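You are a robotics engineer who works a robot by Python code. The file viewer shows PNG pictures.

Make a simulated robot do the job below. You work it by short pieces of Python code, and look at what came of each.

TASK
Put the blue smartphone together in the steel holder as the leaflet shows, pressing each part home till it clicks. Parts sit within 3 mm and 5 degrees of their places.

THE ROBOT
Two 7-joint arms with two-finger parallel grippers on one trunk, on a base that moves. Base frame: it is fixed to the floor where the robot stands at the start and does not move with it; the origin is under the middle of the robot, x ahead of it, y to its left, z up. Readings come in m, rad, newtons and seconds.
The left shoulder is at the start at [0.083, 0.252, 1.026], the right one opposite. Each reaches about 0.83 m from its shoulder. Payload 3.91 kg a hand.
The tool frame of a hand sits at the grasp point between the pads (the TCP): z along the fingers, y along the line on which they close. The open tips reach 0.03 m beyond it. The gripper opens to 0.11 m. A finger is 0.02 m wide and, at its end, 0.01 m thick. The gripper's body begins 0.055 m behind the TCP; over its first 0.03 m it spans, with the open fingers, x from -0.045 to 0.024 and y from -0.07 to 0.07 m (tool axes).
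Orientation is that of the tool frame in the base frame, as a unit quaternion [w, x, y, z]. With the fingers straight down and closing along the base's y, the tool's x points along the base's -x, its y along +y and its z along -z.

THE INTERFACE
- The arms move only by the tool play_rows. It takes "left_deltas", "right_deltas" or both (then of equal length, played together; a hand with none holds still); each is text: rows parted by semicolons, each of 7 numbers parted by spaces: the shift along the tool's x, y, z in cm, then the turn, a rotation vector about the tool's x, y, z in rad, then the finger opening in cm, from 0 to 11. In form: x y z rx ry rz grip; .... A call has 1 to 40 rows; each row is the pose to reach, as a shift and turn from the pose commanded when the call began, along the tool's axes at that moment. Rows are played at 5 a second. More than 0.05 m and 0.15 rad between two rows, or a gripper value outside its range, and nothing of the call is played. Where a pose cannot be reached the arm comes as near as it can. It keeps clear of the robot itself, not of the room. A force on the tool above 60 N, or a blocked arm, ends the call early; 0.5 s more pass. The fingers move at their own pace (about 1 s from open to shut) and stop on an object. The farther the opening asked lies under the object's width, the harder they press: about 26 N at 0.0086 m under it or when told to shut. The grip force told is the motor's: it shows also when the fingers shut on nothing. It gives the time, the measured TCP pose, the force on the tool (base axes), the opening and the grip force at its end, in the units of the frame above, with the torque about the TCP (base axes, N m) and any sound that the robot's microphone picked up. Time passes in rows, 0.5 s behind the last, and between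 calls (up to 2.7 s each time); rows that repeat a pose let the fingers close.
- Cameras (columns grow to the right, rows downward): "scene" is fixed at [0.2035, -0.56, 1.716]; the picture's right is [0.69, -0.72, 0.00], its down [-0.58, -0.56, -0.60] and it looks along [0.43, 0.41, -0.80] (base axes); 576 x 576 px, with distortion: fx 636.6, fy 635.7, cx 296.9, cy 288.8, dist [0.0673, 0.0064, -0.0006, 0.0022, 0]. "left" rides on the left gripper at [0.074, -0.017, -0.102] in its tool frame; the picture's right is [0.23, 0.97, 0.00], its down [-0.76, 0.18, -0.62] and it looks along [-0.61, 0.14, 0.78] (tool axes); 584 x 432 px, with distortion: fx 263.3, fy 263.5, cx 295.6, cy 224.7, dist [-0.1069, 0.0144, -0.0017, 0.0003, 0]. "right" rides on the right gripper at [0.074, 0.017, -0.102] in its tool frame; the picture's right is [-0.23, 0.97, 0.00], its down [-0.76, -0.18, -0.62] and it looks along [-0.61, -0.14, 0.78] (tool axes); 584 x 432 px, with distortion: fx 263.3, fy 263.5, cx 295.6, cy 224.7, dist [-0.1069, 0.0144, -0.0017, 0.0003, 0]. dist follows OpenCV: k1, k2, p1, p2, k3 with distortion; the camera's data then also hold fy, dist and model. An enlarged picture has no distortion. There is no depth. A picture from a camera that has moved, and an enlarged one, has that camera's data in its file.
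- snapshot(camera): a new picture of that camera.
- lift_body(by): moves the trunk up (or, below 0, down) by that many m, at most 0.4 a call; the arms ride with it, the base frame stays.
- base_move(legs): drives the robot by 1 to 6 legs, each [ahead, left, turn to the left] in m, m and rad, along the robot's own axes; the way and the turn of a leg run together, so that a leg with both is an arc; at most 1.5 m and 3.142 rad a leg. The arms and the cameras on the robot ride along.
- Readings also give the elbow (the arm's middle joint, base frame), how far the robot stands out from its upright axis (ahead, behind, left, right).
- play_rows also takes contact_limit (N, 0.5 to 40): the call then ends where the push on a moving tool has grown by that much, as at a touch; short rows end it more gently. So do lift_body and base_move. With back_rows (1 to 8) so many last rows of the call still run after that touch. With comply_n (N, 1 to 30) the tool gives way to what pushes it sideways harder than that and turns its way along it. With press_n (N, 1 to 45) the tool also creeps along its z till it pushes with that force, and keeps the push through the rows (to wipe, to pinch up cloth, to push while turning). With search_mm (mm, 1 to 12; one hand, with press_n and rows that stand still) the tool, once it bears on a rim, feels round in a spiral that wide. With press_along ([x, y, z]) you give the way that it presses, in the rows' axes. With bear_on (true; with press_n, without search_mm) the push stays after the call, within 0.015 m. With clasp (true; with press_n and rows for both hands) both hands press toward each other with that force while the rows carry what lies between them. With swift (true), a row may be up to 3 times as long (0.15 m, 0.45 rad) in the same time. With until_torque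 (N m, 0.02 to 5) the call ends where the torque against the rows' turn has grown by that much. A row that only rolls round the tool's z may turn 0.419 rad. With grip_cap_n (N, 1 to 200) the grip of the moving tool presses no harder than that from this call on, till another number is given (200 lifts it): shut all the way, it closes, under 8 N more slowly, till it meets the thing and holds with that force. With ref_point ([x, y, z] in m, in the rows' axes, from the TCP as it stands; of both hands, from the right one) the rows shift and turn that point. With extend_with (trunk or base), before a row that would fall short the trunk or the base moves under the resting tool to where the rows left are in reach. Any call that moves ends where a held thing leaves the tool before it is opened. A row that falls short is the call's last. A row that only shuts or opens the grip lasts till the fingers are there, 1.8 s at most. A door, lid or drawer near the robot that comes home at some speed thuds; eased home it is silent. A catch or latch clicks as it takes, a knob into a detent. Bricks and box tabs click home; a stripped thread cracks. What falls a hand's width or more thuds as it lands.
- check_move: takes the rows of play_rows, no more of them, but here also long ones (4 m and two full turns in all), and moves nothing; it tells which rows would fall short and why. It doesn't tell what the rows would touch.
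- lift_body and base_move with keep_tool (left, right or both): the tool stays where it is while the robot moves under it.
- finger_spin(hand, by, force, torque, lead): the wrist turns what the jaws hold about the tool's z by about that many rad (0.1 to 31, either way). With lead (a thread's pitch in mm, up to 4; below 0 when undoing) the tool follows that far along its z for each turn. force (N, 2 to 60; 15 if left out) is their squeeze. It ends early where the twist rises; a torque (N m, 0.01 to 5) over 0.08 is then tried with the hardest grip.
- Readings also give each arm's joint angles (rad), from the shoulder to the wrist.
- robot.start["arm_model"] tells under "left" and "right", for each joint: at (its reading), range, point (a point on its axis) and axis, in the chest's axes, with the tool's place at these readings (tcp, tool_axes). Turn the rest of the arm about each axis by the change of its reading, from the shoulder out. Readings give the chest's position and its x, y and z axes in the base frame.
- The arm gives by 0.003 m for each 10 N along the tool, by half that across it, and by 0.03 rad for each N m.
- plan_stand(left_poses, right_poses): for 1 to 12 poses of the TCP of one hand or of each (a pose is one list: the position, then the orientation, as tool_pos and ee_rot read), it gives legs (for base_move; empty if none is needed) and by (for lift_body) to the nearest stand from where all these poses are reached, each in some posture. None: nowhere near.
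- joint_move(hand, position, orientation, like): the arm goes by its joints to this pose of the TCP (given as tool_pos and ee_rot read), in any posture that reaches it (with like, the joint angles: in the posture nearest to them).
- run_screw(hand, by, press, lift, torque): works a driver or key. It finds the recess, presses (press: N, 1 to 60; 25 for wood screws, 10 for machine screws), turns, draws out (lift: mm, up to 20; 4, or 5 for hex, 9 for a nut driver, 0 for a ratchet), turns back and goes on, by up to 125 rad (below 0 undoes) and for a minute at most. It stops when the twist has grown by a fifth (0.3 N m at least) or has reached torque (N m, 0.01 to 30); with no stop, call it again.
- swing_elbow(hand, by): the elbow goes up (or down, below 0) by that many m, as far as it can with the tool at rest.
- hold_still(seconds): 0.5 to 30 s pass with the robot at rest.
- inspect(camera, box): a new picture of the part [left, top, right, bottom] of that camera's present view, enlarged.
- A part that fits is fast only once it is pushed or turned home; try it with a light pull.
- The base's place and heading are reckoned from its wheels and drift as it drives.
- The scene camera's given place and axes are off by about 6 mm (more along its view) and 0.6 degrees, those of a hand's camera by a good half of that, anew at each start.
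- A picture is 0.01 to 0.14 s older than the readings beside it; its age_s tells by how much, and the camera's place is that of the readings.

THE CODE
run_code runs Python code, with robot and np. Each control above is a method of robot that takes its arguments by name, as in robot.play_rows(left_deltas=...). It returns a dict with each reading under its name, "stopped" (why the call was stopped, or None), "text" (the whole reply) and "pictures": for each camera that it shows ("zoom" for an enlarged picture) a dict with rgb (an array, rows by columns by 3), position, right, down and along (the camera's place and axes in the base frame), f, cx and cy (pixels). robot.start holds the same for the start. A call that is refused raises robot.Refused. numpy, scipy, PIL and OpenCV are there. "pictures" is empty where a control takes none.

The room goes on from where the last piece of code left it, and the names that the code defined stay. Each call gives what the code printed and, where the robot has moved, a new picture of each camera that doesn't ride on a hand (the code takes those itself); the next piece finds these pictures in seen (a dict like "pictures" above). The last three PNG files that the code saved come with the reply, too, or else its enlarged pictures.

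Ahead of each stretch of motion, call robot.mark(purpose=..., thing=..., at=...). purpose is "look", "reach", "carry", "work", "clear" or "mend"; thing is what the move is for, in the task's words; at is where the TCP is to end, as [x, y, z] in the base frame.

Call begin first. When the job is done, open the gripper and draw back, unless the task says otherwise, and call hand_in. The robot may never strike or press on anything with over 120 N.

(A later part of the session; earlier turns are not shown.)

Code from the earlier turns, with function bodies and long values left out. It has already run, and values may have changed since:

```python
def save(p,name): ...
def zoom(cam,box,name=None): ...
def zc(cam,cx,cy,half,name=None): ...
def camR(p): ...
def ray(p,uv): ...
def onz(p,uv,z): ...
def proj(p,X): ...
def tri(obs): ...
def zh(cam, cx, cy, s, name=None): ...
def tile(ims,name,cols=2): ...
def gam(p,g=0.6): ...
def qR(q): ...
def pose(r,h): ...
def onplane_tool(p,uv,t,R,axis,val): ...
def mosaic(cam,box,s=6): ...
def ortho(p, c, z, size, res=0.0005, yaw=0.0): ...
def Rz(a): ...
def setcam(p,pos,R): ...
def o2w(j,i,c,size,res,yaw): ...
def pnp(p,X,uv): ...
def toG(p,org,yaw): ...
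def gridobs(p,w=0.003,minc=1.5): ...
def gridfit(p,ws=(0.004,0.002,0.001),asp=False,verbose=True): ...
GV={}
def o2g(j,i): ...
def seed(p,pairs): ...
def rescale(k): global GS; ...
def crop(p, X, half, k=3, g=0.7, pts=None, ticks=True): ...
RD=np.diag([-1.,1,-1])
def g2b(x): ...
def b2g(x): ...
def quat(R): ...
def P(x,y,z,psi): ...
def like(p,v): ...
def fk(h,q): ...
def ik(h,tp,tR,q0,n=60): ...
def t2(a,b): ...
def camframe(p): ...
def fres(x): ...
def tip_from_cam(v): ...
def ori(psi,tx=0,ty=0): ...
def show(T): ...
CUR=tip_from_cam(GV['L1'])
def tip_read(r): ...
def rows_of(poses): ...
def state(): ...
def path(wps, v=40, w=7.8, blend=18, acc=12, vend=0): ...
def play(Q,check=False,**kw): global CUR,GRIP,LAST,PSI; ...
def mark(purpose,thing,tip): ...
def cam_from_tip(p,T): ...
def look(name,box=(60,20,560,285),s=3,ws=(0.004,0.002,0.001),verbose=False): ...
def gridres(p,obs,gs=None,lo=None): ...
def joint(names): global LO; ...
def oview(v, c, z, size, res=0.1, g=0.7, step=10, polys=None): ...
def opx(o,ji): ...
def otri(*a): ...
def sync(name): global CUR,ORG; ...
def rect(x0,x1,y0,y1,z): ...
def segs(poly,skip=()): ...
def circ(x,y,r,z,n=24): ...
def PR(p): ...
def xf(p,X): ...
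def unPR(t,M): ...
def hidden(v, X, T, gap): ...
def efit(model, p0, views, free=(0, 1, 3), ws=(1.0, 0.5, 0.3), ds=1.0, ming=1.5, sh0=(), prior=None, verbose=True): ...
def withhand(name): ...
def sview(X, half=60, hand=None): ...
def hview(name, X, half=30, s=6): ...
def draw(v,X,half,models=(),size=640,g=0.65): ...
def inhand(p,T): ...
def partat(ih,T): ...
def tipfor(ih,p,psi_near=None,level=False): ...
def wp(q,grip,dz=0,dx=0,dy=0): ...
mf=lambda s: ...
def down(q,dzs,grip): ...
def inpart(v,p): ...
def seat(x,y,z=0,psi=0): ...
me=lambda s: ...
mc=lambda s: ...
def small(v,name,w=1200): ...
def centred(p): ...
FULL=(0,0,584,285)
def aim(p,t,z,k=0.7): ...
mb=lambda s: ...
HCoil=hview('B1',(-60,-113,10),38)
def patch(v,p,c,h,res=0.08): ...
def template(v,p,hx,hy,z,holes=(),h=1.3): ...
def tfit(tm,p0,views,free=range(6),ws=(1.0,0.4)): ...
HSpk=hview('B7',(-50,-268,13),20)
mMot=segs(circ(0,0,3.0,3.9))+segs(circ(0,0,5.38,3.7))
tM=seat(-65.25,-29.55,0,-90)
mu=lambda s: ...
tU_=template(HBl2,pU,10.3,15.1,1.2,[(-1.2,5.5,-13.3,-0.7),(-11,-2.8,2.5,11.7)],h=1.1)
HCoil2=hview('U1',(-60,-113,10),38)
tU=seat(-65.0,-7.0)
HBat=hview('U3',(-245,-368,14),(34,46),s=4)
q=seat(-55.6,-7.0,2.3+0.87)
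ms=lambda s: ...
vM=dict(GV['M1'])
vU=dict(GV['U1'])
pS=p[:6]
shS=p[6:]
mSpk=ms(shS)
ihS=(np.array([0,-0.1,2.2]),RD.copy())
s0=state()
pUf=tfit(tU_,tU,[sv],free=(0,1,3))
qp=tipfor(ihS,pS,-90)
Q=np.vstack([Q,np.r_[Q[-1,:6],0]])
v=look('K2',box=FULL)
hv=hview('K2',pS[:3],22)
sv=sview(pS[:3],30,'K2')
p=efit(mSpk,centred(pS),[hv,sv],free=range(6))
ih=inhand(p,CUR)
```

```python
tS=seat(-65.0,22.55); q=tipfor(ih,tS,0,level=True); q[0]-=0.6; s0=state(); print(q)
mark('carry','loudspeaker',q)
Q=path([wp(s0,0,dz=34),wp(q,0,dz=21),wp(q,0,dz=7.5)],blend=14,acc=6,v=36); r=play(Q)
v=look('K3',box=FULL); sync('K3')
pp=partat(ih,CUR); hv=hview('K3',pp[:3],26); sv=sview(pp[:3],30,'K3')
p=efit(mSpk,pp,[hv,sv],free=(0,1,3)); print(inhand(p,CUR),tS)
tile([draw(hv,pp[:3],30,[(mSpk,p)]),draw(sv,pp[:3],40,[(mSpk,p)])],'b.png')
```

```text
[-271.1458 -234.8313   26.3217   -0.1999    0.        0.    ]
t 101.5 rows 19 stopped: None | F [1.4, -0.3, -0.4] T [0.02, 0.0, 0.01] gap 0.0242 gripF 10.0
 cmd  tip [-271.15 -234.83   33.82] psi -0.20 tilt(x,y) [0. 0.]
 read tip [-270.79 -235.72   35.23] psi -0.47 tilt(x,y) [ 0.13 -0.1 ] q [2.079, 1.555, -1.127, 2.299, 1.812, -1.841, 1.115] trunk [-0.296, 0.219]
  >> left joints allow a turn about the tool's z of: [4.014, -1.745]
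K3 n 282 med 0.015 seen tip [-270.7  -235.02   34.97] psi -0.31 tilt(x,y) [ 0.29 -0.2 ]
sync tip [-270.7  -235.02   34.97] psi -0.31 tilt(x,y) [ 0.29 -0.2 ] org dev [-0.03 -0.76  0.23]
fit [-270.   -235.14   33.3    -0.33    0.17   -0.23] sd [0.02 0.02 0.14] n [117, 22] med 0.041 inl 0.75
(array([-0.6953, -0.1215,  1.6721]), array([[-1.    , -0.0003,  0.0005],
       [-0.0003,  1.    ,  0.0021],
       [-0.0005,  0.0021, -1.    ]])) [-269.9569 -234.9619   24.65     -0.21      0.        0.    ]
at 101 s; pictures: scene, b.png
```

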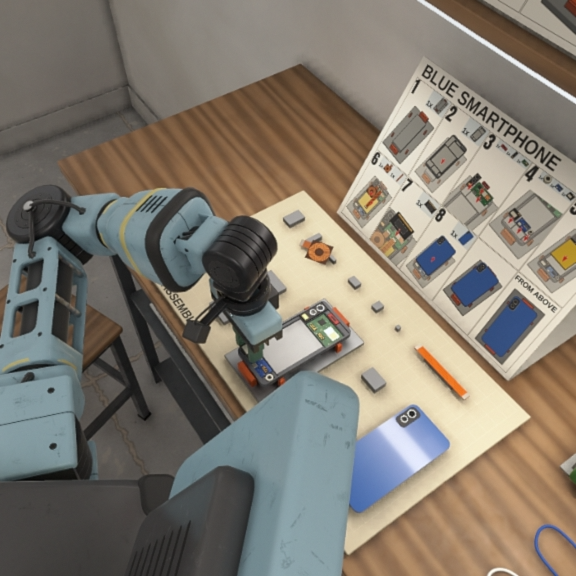

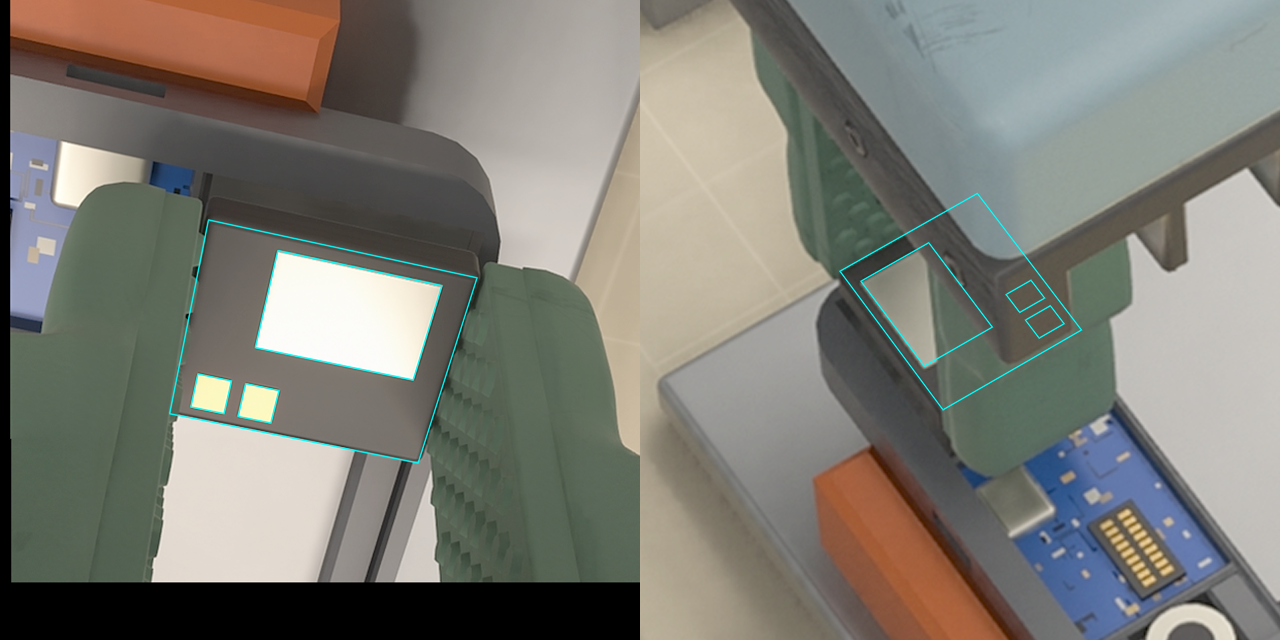

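```python
ih=inhand(p,CUR); q=state()[:6]; q[2]=30.4
r=play(down(q,(2.8,0.8,0),0))
v=look('K4',box=FULL); sync('K4'); p=partat(ih,CUR); print(p,tS); small(v,'a.png',700)
```

```text
t 102.2 rows 3 stopped: None | F [-0.4, -0.7, 0.9] T [0.01, -0.02, -0.01] gap 0.0242 gripF 10.4
 cmd  tip [-270.7  -235.02   30.4 ] psi -0.31 tilt(x,y) [ 0.29 -0.2 ]
 read tip [-271.43 -234.56   31.3 ] psi -0.47 tilt(x,y) [ 0.24 -0.09] q [2.07, 1.559, -1.134, 2.302, 1.801, -1.829, 1.112] trunk [-0.296, 0.219]
  >> left joints allow a turn about the tool's z of: [4.014, -1.745]
K4 n 270 med 0.015 seen tip [-271.01 -235.5    30.55] psi -0.35 tilt(x,y) [ 0.36 -0.22]
sync tip [-271.01 -235.5    30.55] psi -0.35 tilt(x,y) [ 0.36 -0.22] org dev [-0.34  0.93  0.73]
[-270.3114 -235.617    28.8806   -0.3641    0.242    -0.2433] [-269.9569 -234.9619   24.65     -0.21      0.        0.    ]
at 102 s; pictures: scene, a.png
```

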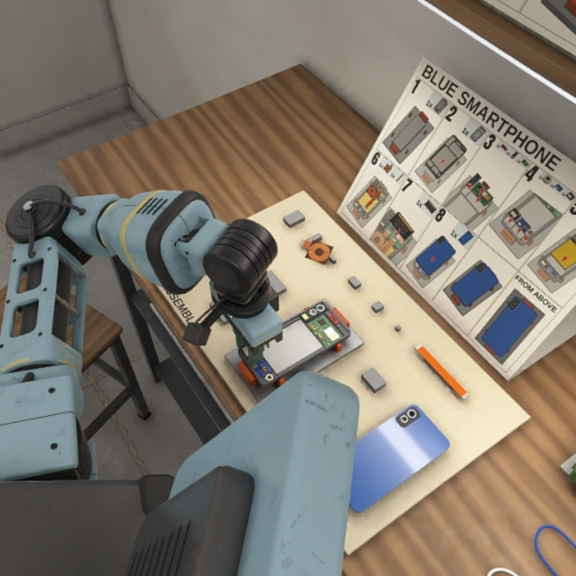

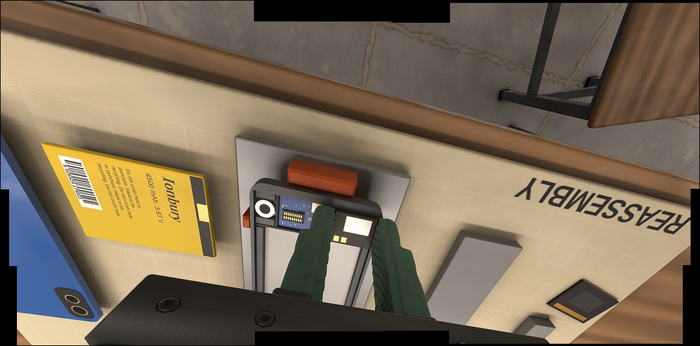

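```python
tS=seat(-65.25,22.8); q=aim(p,tS,30.5,0.85); q[3]=state()[3]
r=play([np.r_[q,0],np.r_[q,0],np.r_[q,30]])
v=look('K5',box=FULL); sync('K5'); print(partat(ih,CUR))
hv=hview('K5',tS[:3],26); sv=sview(tS[:3],30,'K5')
p=efit(mSpk,tS+[0,0,1.2,0,0,0],[hv,sv],free=range(6)); print(tS)
tile([draw(hv,tS[:3],28,[(mSpk,p)]),draw(sv,tS[:3],35)],'b.png')
```

```text
t 103.6 rows 3 stopped: None | F [-0.2, 0.3, 0.7] T [-0.02, -0.04, -0.01] gap 0.0301 gripF 0.0
 cmd  tip [-270.92 -234.73   30.5 ] psi -0.35 tilt(x,y) [ 0.36 -0.22]
 read tip [-270.92 -234.25   29.68] psi -0.35 tilt(x,y) [0.33 0.15] q [2.066, 1.562, -1.136, 2.299, 1.798, -1.827, 1.107] trunk [-0.296, 0.219]
  >> left_mean force: [-0.57, -0.19, 0.56]
  >> right_mean force: [-0.17, -0.01, 0.13]
  >> left joints allow a turn about the tool's z of: [4.014, -1.745]
K5 n 275 med 0.014 seen tip [-270.33 -234.26   28.91] psi -0.31 tilt(x,y) [ 0.36 -0.11]
sync tip [-270.33 -234.26   28.91] psi -0.31 tilt(x,y) [ 0.36 -0.11] org dev [-0.44  0.15  0.62]
[-269.6346 -234.3711   27.2424   -0.3248    0.2392   -0.1373]
fit [-270.38 -234.49   26.49    0.21    0.97    1.02] sd [0.1  0.06 0.17 0.35 0.73 0.3 ] n [158, 40] med 0.066 inl 0.55
[-270.206 -234.711   24.65    -0.21     0.       0.   ]
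at 104 s; pictures: scene, b.png
```

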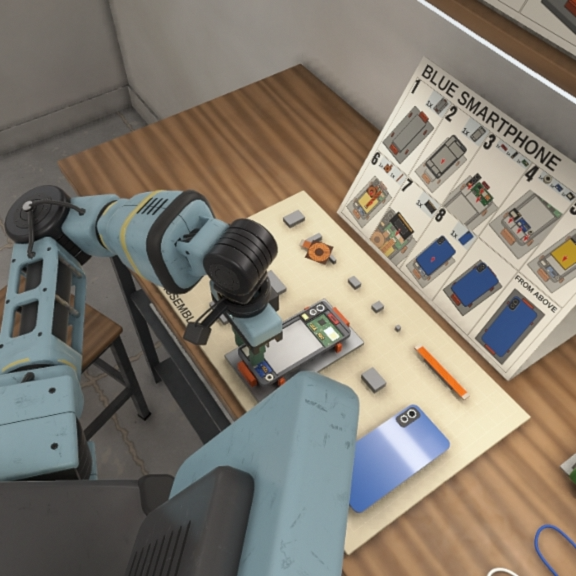

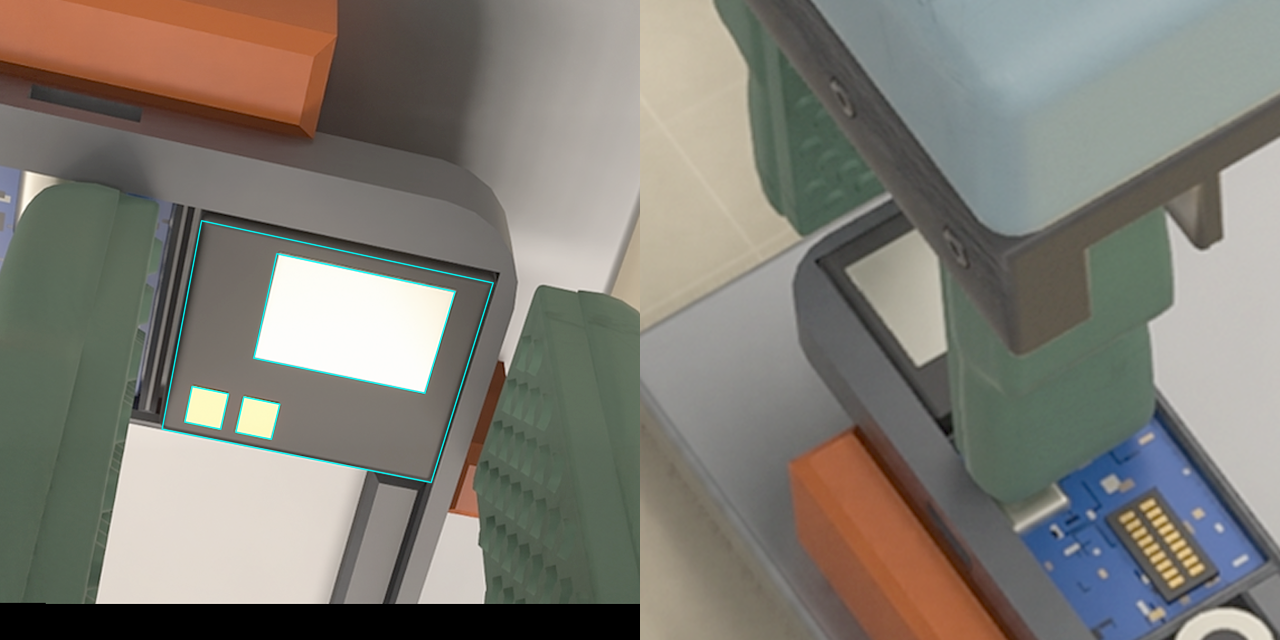

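```python
q=seat(-62.8,21.8,4.7); mark('work','loudspeaker',q); s0=state()
Q=np.vstack([np.r_[s0[0]+0.7,s0[1],33.5,s0[3:6],30],down(q,(4.3,),22),down(q,(4.3,2,0,-2.2,-4.0),0)])
r=play(Q)
v=look('K6',box=FULL)
tile([oview(v_,(-245,-368),14.4,(92,68),0.11,step=10) for v_ in (HBat,GV['S0'])],'a.png',1)
```

```text
t 106.6 rows 7 stopped: None | F [0.5, -0.8, 10.9] T [0.0, 0.02, 0.0] gap 0.0003 gripF 12.3
 cmd  tip [-267.76 -235.72   25.35] psi -0.21 tilt(x,y) [0. 0.]
 read tip [-267.69 -235.5    28.63] psi -0.00 tilt(x,y) [-0.24  0.09] q [2.059, 1.557, -1.131, 2.29, 1.799, -1.82, 1.108] trunk [-0.296, 0.219]
  >> left joints allow a turn about the tool's z of: [4.014, -1.745]
  >> heard: snap
K6 n 299 med 0.015 seen tip [-268.3  -236.12   29.23] psi 0.04 tilt(x,y) [-0.11  0.01]
at 107 s; pictures: scene, a.png
```

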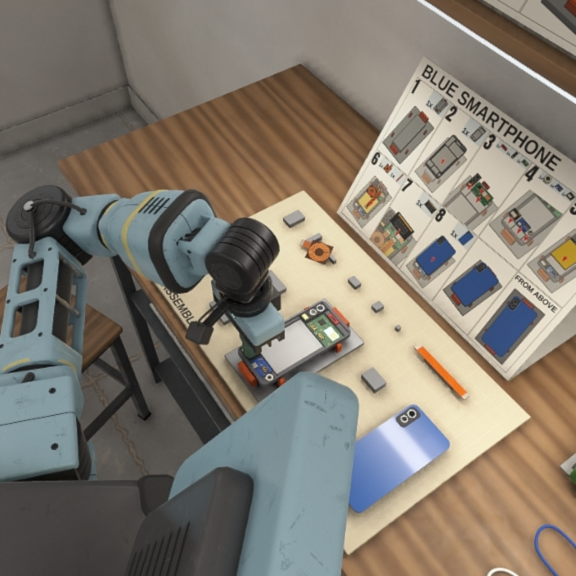

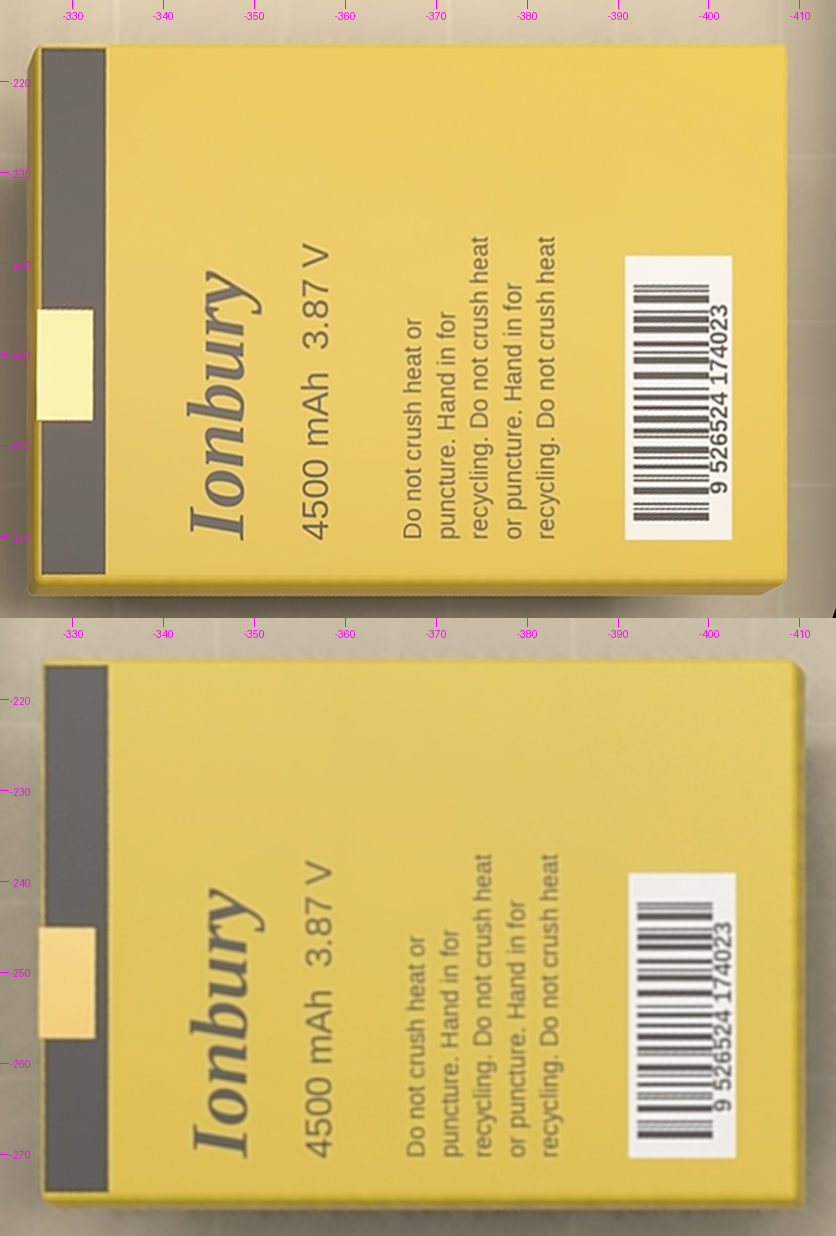

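```python
mt=lambda s:segs(rect(s[0],s[1],-s[2],s[2],4.15),skip=(1,))+segs(rect(s[3],s[4],s[5],s[6],4.05))+[((-41.5,-27,3.7),(-41.5,27,3.7)),((-38,-29.6,3.7),(38,-29.6,3.7))]
pT=np.array([-245.25,-367.8,10,90,0,0])
tT_=template(HBat,pT,41,29,4.05,[(33,42,-30,30)],h=1.6); p=tfit(tT_,pT,[HBat,GV['S0']])
mBat=segs(rect(-41.8,41.8,-29.9,29.9,3.5))
ihT=(np.array([1.8,-0.1,1.5]),RD@Rz(np.pi/2)); qp=tipfor(ihT,pT,0); s0=state(); print(qp)
mark('reach','battery',qp)
Q=path([(s0[0],s0[1],52,0,25),wp(qp,93,dz=38),wp(qp,93,dz=12)],blend=13,acc=6,v=28); print(Q.round(1)); play(Q,check=True)
tile([draw(HBat,pT[:3],55,[(mBat,pT)]),draw(GV['S0'],pT[:3],55,[(mBat,pT)])],'b.png')
```

```text
tfit [-245.26 -367.81    9.97   90.     -0.02   -0.01] sd [0.   0.   0.01 0.01 0.02 0.03] n [80, 80] med 0.020
[-243.45 -367.7    11.5     0.      0.      0.  ]
[[-267.8 -235.7   28.6   -0.2    0.     0.     3.1]
 [-267.8 -235.7   37.7   -0.1    0.     0.    11.6]
 [-266.7 -241.5   50.5   -0.     0.     0.    26.7]
 [-262.9 -261.9   51.5    0.     0.     0.    38.5]
 [-258.2 -287.9   51.     0.     0.     0.    51.9]
 [-253.1 -315.1   50.5    0.     0.     0.    65.9]
 [-248.4 -341.1   50.     0.     0.     0.    79.3]
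 [-244.6 -361.4   48.4    0.     0.     0.    89.8]
 [-243.4 -367.7   35.9    0.     0.     0.    93. ]
 [-243.4 -367.7   26.8    0.     0.     0.    93. ]
 [-243.4 -367.7   23.5    0.     0.     0.    93. ]]
11 rows; every row is in reach
at 107 s; pictures: scene, b.png
```

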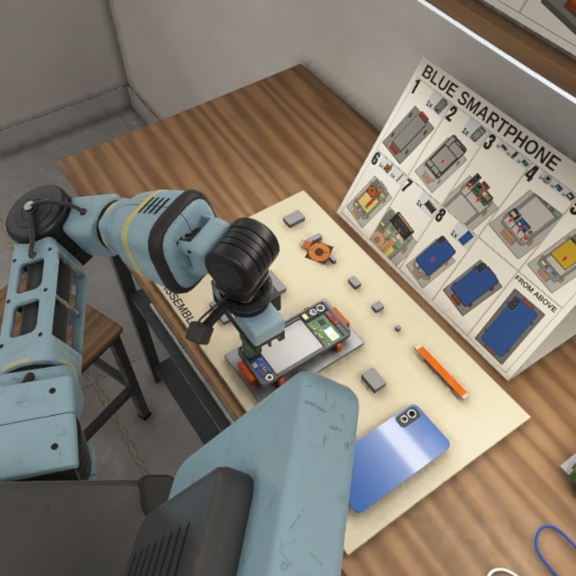

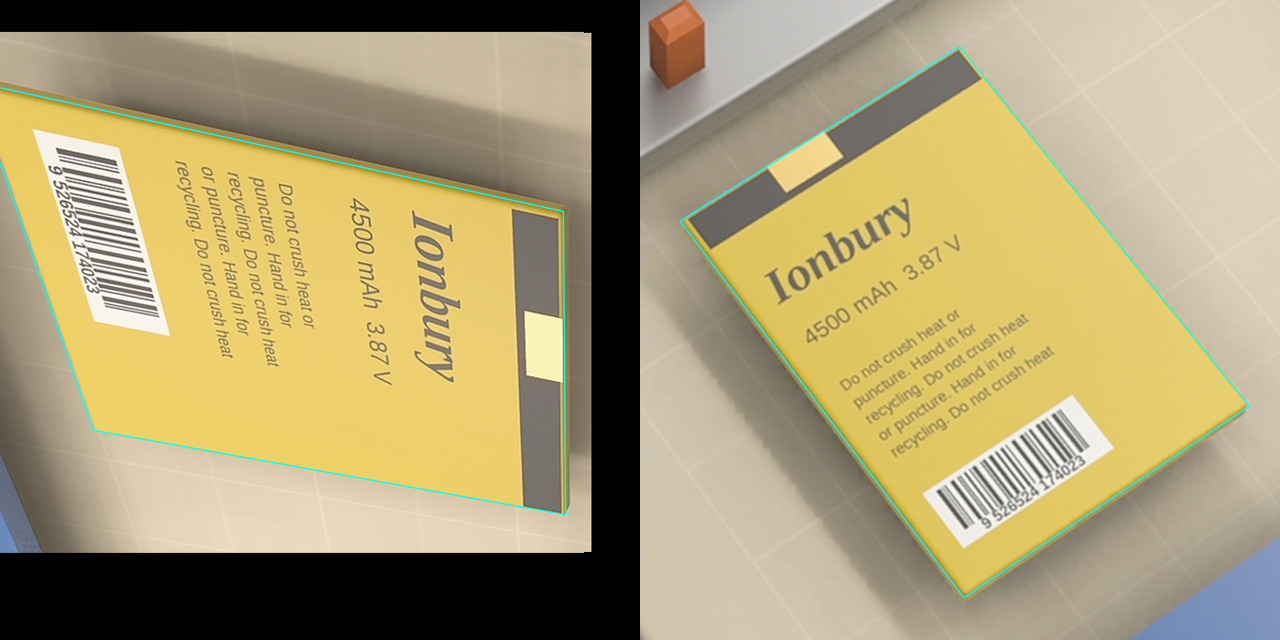

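```python
r=play(Q)
v=look('T1',box=FULL); sync('T1'); small(v,'a.png')
p=tfit(tT_,pT,[withhand('T1'),GV['S0']])
```

```text
t 109.2 rows 11 stopped: None | F [0.3, 0.4, 0.2] T [-0.02, 0.06, 0.0] gap 0.0933 gripF 0.0
 cmd  tip [-243.45 -367.7    23.5 ] psi 0.00 tilt(x,y) [0. 0.]
 read tip [-244.05 -367.73   24.13] psi -0.00 tilt(x,y) [-0.02  0.23] q [2.091, 1.094, -1.19, 2.189, 1.737, -1.848, 1.459] trunk [-0.296, 0.219]
  >> left joints allow a turn about the tool's z of: [4.363, -1.571]
T1 n 191 med 0.017 seen tip [-244.29 -367.81   24.5 ] psi 0.09 tilt(x,y) [0.08 0.16]
sync tip [-244.29 -367.81   24.5 ] psi 0.09 tilt(x,y) [0.08 0.16] org dev [ 0.27  0.09 -0.3 ]
tfit [-245.25 -367.81    9.95   89.97   -0.06   -0.19] sd [0.01 0.   0.02 0.01 0.03 0.04] n [80, 80] med 0.011
at 109 s; pictures: scene, a.png
```

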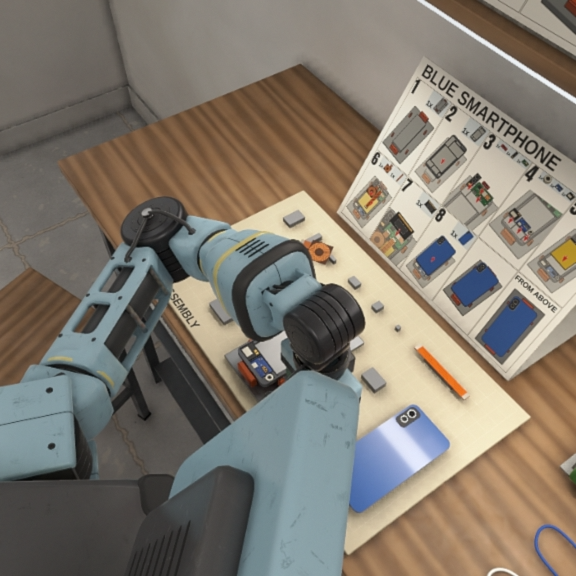

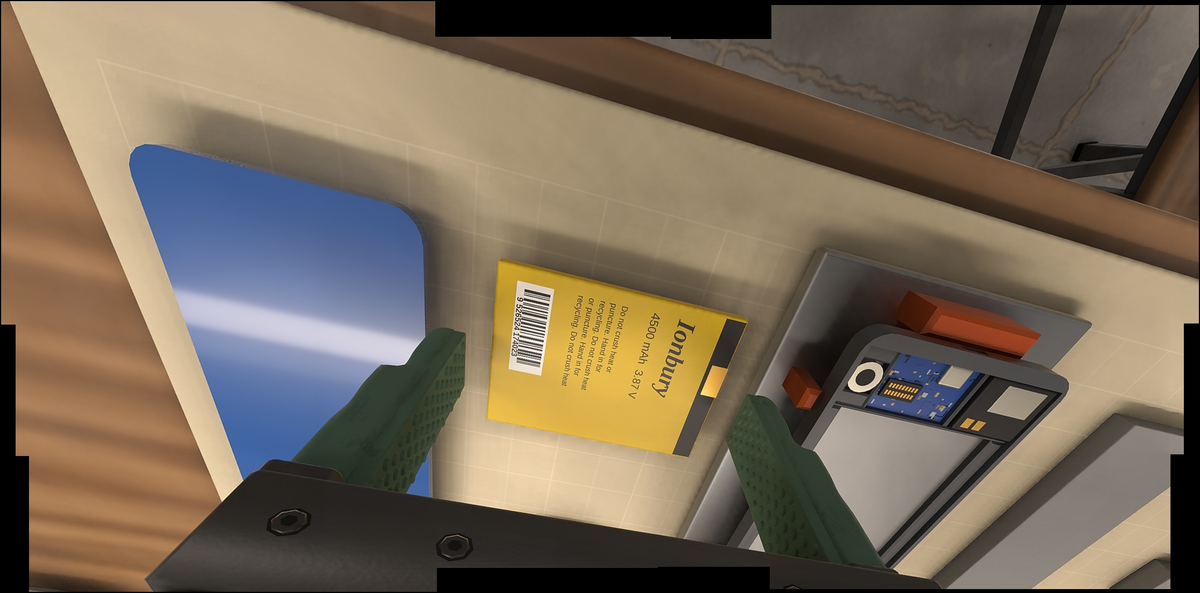

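```python
qp[2]=11.1
Q=down(qp,(9,3,0),93); Q=np.vstack([Q,np.r_[Q[-1,:6],0]])
r=play(Q,grip_cap_n=14)
v=look('T2',box=FULL); sync('T2')
hv=hview('T2',pT[:3],(34,46),s=4)
p=tfit(tT_,centred(pT),[hv]); ih=inhand(p,CUR); print(ih)
tile([draw(hv,pT[:3],60,[(mBat,p)],900)],'b.png',1)
tT=seat(-10.8,0); q=tipfor(ih,tT,-90,level=True); print(q)
```

```text
t 110.7 rows 4 stopped: None | F [0.6, -0.2, -0.6] T [0.0, 0.0, 0.02] gap 0.0829 gripF 12.4
 cmd  tip [-243.45 -367.7    11.1 ] psi 0.00 tilt(x,y) [0. 0.]
 read tip [-243.48 -367.14   10.79] psi -0.00 tilt(x,y) [-0.33 -0.15] q [2.059, 1.108, -1.201, 2.201, 1.698, -1.817, 1.449] trunk [-0.296, 0.219]
  >> left joints allow a turn about the tool's z of: [4.363, -1.571]
T2 n 129 med 0.019 seen tip [-242.73 -367.4    10.18] psi 0.10 tilt(x,y) [-0.21 -0.25]
sync tip [-242.73 -367.4    10.18] psi 0.10 tilt(x,y) [-0.21 -0.25] org dev [-0.58  0.25  0.51]
tfit [-245.29 -367.62   10.04   90.04   -0.      0.01] sd [0.01 0.01 0.02 0.02 0.05 0.05] n [80] med 0.001
(array([ 2.5584, -0.2092,  0.1253]), array([[-0.001 ,  1.    , -0.0046],
       [ 1.    ,  0.001 , -0.0037],
       [-0.0037, -0.0046, -1.    ]]))
[-215.6376 -260.2694   24.7753  -90.1525    0.        0.    ]
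at 111 s; pictures: scene, b.png
```

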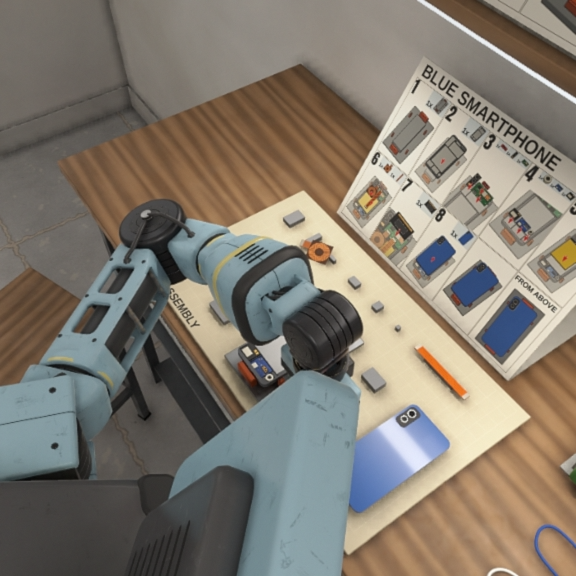

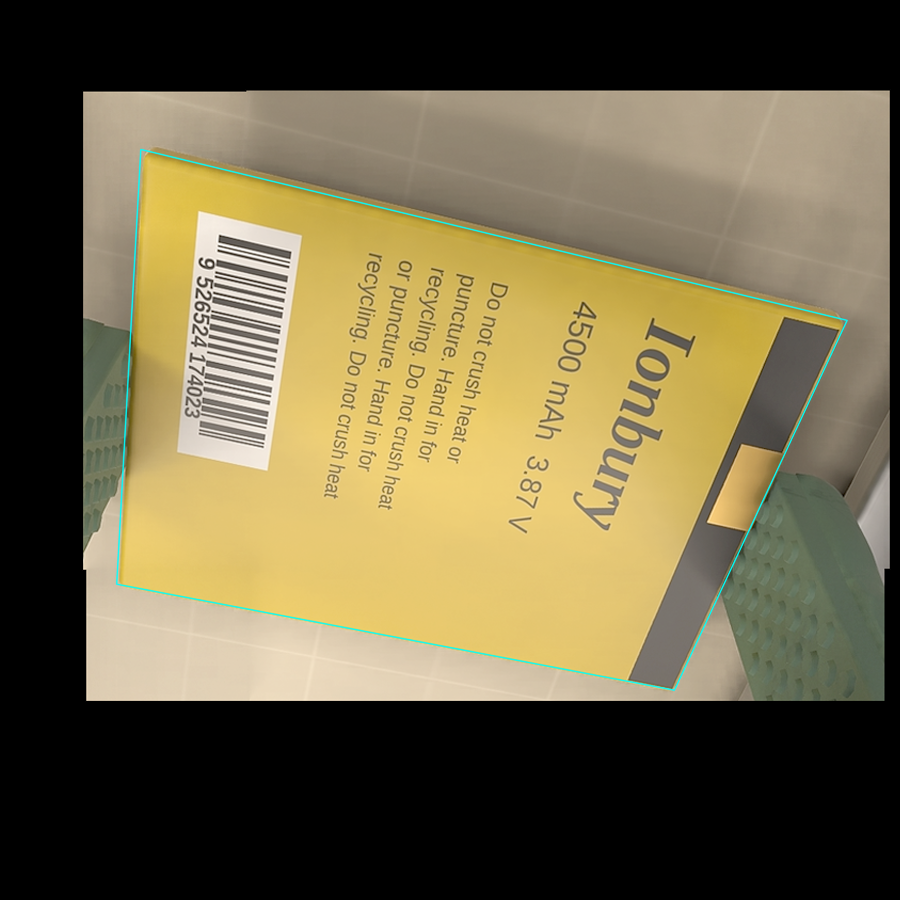

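```python
s0=state(); mark('carry','battery',q)
Q=path([wp(s0,0,dz=36),wp(q,0,dz=20),wp(q,0,dz=8.5)],blend=11,acc=5,v=36); r=play(Q)
v=look('T3',box=FULL); sync('T3'); small(v,'a.png')
pp=partat(ih,CUR); sv=sview(pp[:3],60,'T3')
p=tfit(tT_,pp,[withhand('T3'),sv]); print(inhand(p,CUR),tT)
tile([draw(sv,pp[:3],70,[(mBat,p)])],'b.png',1)
```

```text
t 115.0 rows 20 stopped: None | F [-0.3, -0.4, -0.7] T [-0.03, 0.04, 0.0] gap 0.0829 gripF 12.7
 cmd  tip [-215.64 -260.27   33.28] psi -90.15 tilt(x,y) [0. 0.]
 read tip [-215.25 -260.68   34.18] psi -90.36 tilt(x,y) [-0.28  0.38] q [2.025, 1.374, -1.101, 2.107, 1.731, -1.873, -0.48] trunk [-0.296, 0.219]
  >> left joints allow a turn about the tool's z of: [2.443, -3.491]
T3 n 308 med 0.020 seen tip [-215.56 -261.37   34.49] psi -90.34 tilt(x,y) [-0.27  0.27]
sync tip [-215.56 -261.37   34.49] psi -90.34 tilt(x,y) [-0.27  0.27] org dev [ 0.45  0.48 -0.46]
tfit [-215.79 -258.82   34.33   -0.4    -0.08    0.07] sd [0.01 0.01 0.03 0.02 0.06 0.05] n [80] med 0.002
(array([ 2.549 , -0.2483,  0.145 ]), array([[-0.0011,  1.    , -0.0034],
       [ 1.    ,  0.0011, -0.0035],
       [-0.0035, -0.0034, -1.    ]])) [-215.8399 -257.7104   24.65     -0.21      0.        0.    ]
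at 115 s; pictures: scene, a.png, b.png
```

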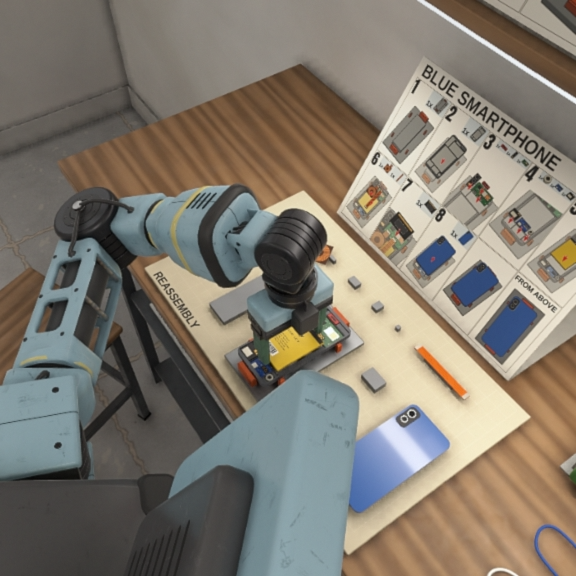

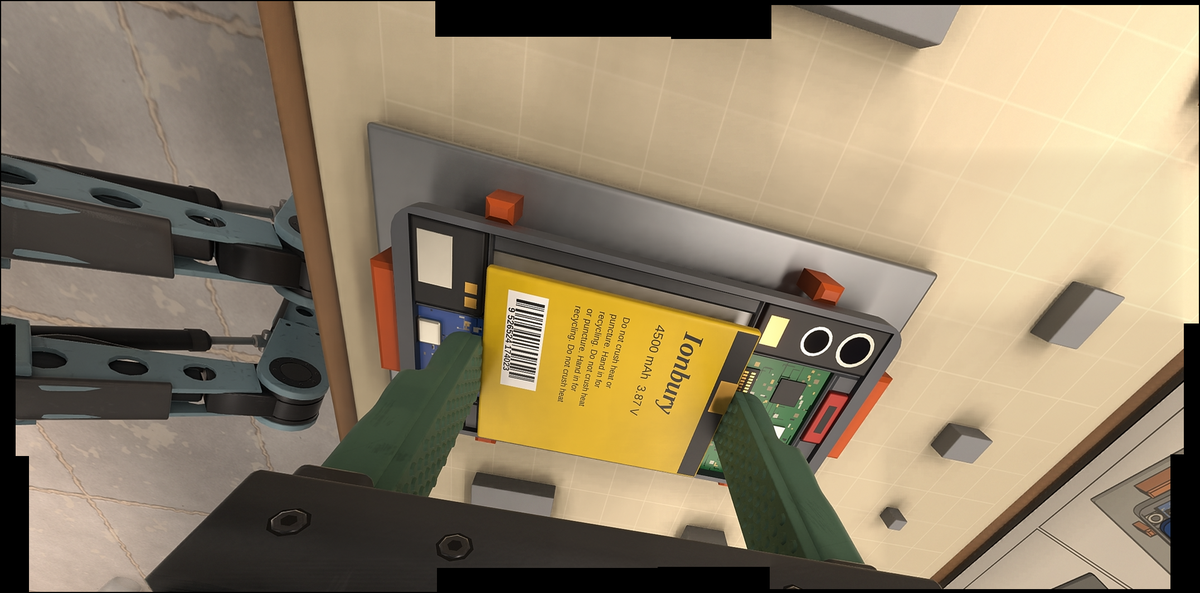

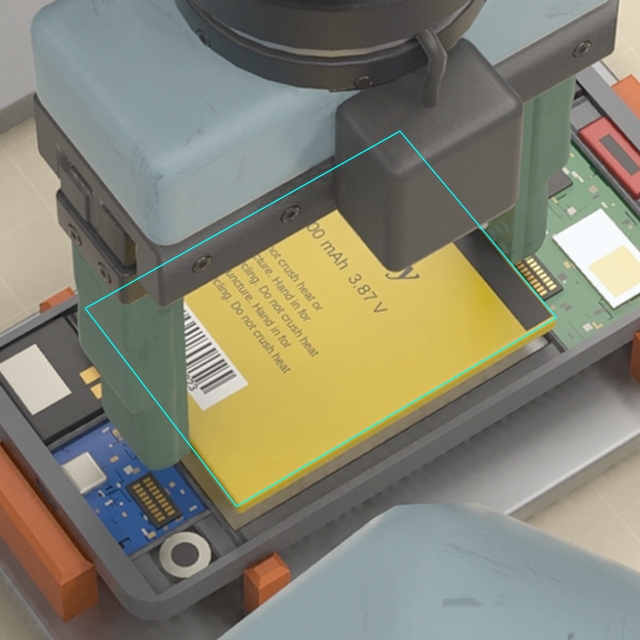

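```python
ih=inhand(p,CUR); q=aim(p,tT,28.3,0.8); q[0]-=0.25
r=play(down(q,(3.8,1,0),0))
v=look('T4',box=FULL); sync('T4'); p=partat(ih,CUR); print(p,tT); small(v,'a.png',800)
```

```text
t 115.8 rows 3 stopped: None | F [-0.3, -0.4, 0.0] T [0.01, 0.0, -0.05] gap 0.0829 gripF 12.4
 cmd  tip [-215.85 -260.48   28.3 ] psi -90.15 tilt(x,y) [-0.27  0.27]
 read tip [-217.01 -260.21   28.23] psi -90.36 tilt(x,y) [-0.21  0.47] q [2.012, 1.382, -1.107, 2.112, 1.723, -1.857, -0.483] trunk [-0.296, 0.219]
  >> left joints allow a turn about the tool's z of: [2.443, -3.491]
T4 n 277 med 0.018 seen tip [-216.04 -260.1    28.64] psi -90.25 tilt(x,y) [-0.25  0.34]
sync tip [-216.04 -260.1    28.64] psi -90.25 tilt(x,y) [-0.25  0.34] org dev [-0.79 -0.1  -0.36]
[-216.2808 -257.5458   28.4855   -0.3127   -0.0554    0.1377] [-215.8399 -257.7104   24.65     -0.21      0.        0.    ]
at 116 s; pictures: scene, a.png
```

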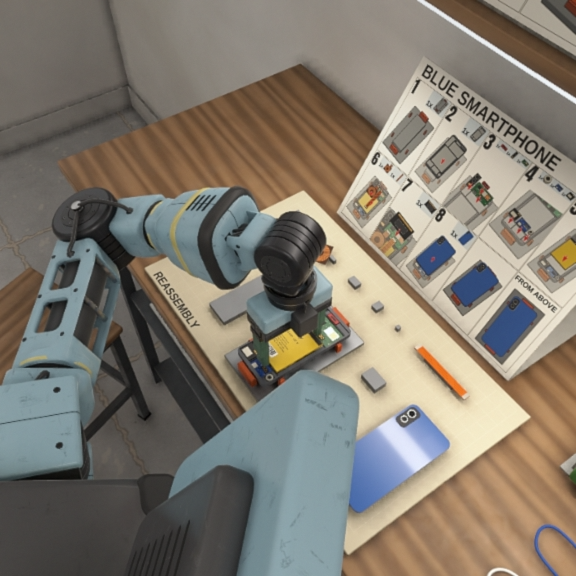

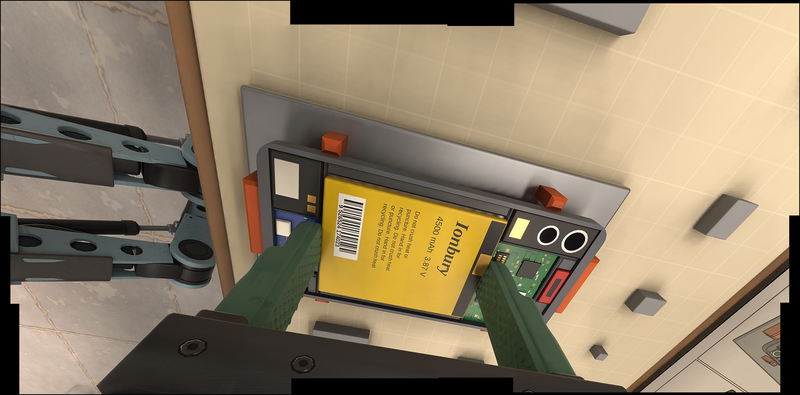

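```python
q=aim(p,tT,28.0,0.3); q[3]=state()[3]
r=play([np.r_[q,0],np.r_[q,88]])
v=look('T5',box=FULL); sync('T5'); small(v,'a.png')
p=tfit(tT_,tT+[0,0,1.2,0,0,0],[withhand('T5')],ws=(1.2,0.5)); print(tT)
```

```text
t 117.0 rows 2 stopped: None | F [0.1, 0.3, -0.1] T [0.02, -0.01, 0.01] gap 0.0883 gripF 0.1
 cmd  tip [-215.91 -260.14   28.  ] psi -90.25 tilt(x,y) [-0.25  0.34]
 read tip [-215.27 -259.7    27.58] psi -90.36 tilt(x,y) [-0.1   0.23] q [2.009, 1.384, -1.107, 2.114, 1.717, -1.854, -0.483] trunk [-0.296, 0.219]
  >> left joints allow a turn about the tool's z of: [2.443, -3.491]
T5 n 279 med 0.019 seen tip [-215.59 -260.11   27.25] psi -90.28 tilt(x,y) [-0.21  0.13]
sync tip [-215.59 -260.11   27.25] psi -90.28 tilt(x,y) [-0.21  0.13] org dev [0.35 0.37 0.34]
tfit [-216.31 -257.39   25.92   -0.34   -0.11    0.05] sd [0.01 0.01 0.03 0.02 0.06 0.05] n [80] med 0.003
[-215.8399 -257.7104   24.65     -0.21      0.        0.    ]
at 117 s; pictures: scene, a.png
```

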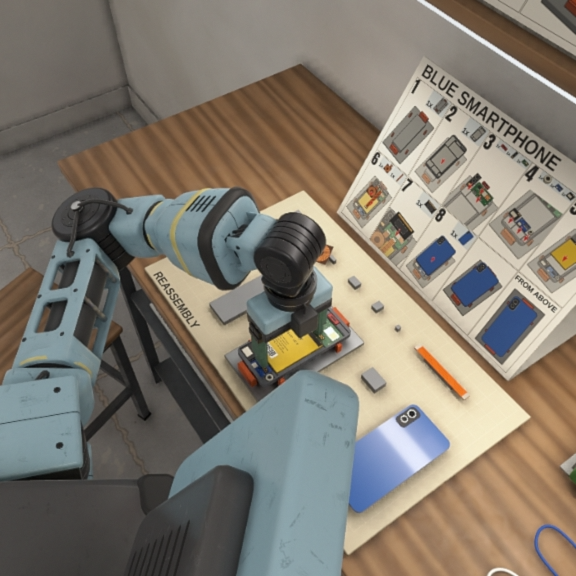

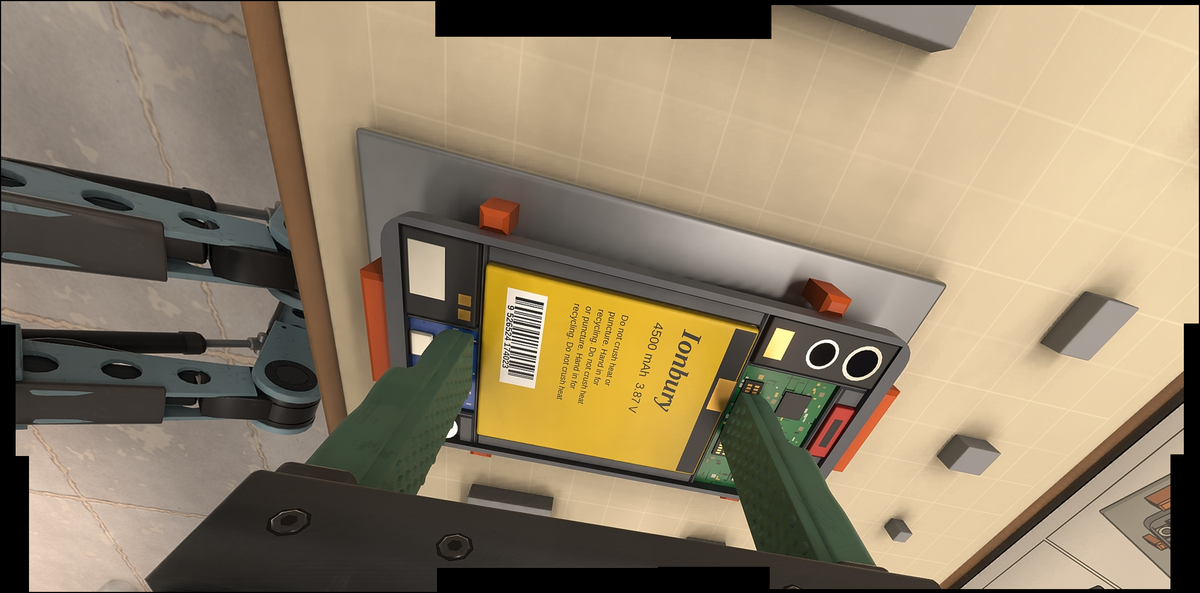

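```python
q=seat(-11,0,3.9,-90); mark('work','battery',q); s0=state()
Q=np.vstack([np.r_[s0[:2],33.0,s0[3:6],88],down(q,(5,),88),down(q,(5,2.5,0,-2.0,-3.6),40)])
r=play(Q)
v=look('T6',box=FULL); small(v,'a.png',800)
p=tfit(tT_,tT,[withhand('T6')],ws=(1.2,0.5)); print(tT)
```

```text
t 120.6 rows 7 stopped: None | F [0.9, 0.9, 10.5] T [0.03, 0.13, -0.01] gap 0.0391 gripF 0.1
 cmd  tip [-216.04 -257.71   24.95] psi -90.21 tilt(x,y) [0. 0.]
 read tip [-216.17 -258.     28.79] psi -90.11 tilt(x,y) [ 0.02 -0.16] q [2.005, 1.389, -1.098, 2.119, 1.716, -1.857, -0.478] trunk [-0.296, 0.219]
  >> left joints allow a turn about the tool's z of: [2.443, -3.491]
  >> heard: snap
T6 n 300 med 0.019 seen tip [-216.49 -258.12   28.64] psi -89.88 tilt(x,y) [-0.01 -0.14]
tfit [-216.21 -257.41   24.77   -0.33   -0.07   -0.01] sd [0.01 0.02 0.03 0.02 0.06 0.06] n [61] med 0.002
[-215.8399 -257.7104   24.65     -0.21      0.        0.    ]
at 121 s; pictures: scene, a.png
```

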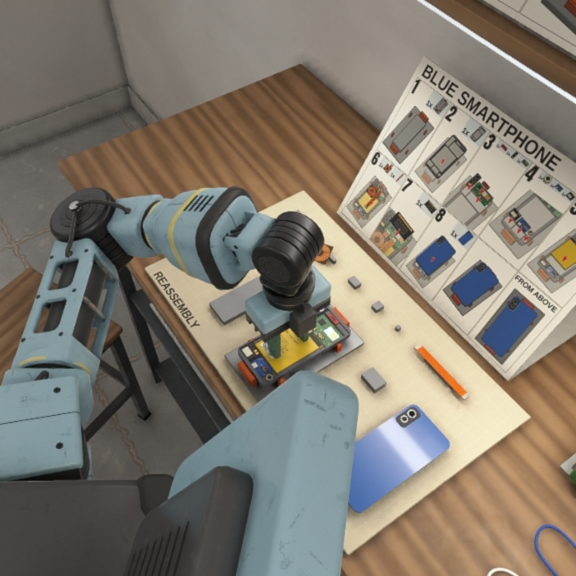

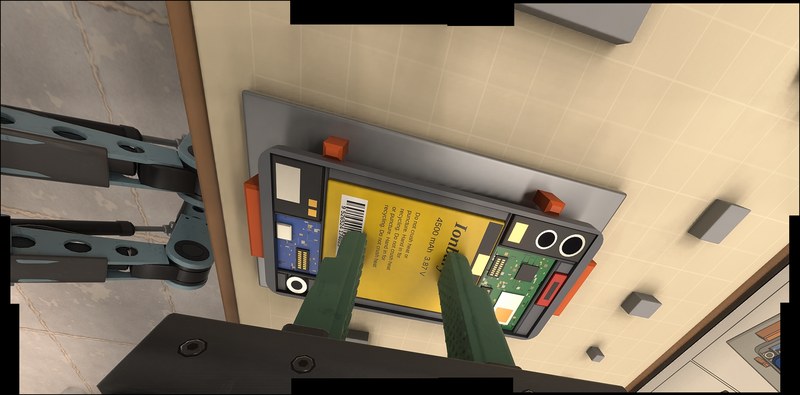

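```python
Xc=(-60,-112,9)
svC=sview(Xc,40)
d1=draw(HCoil,Xc,42,size=760); d2=draw(HCoil2,Xc,42,size=760); d3=draw(svC,Xc,42,size=760); d4=draw(GV['E6'],Xc,42,size=760)
tile([d1,d2],'a.png'); tile([d3,d4],'b.png')
```

```text
at 121 s; pictures: a.png, b.png
```

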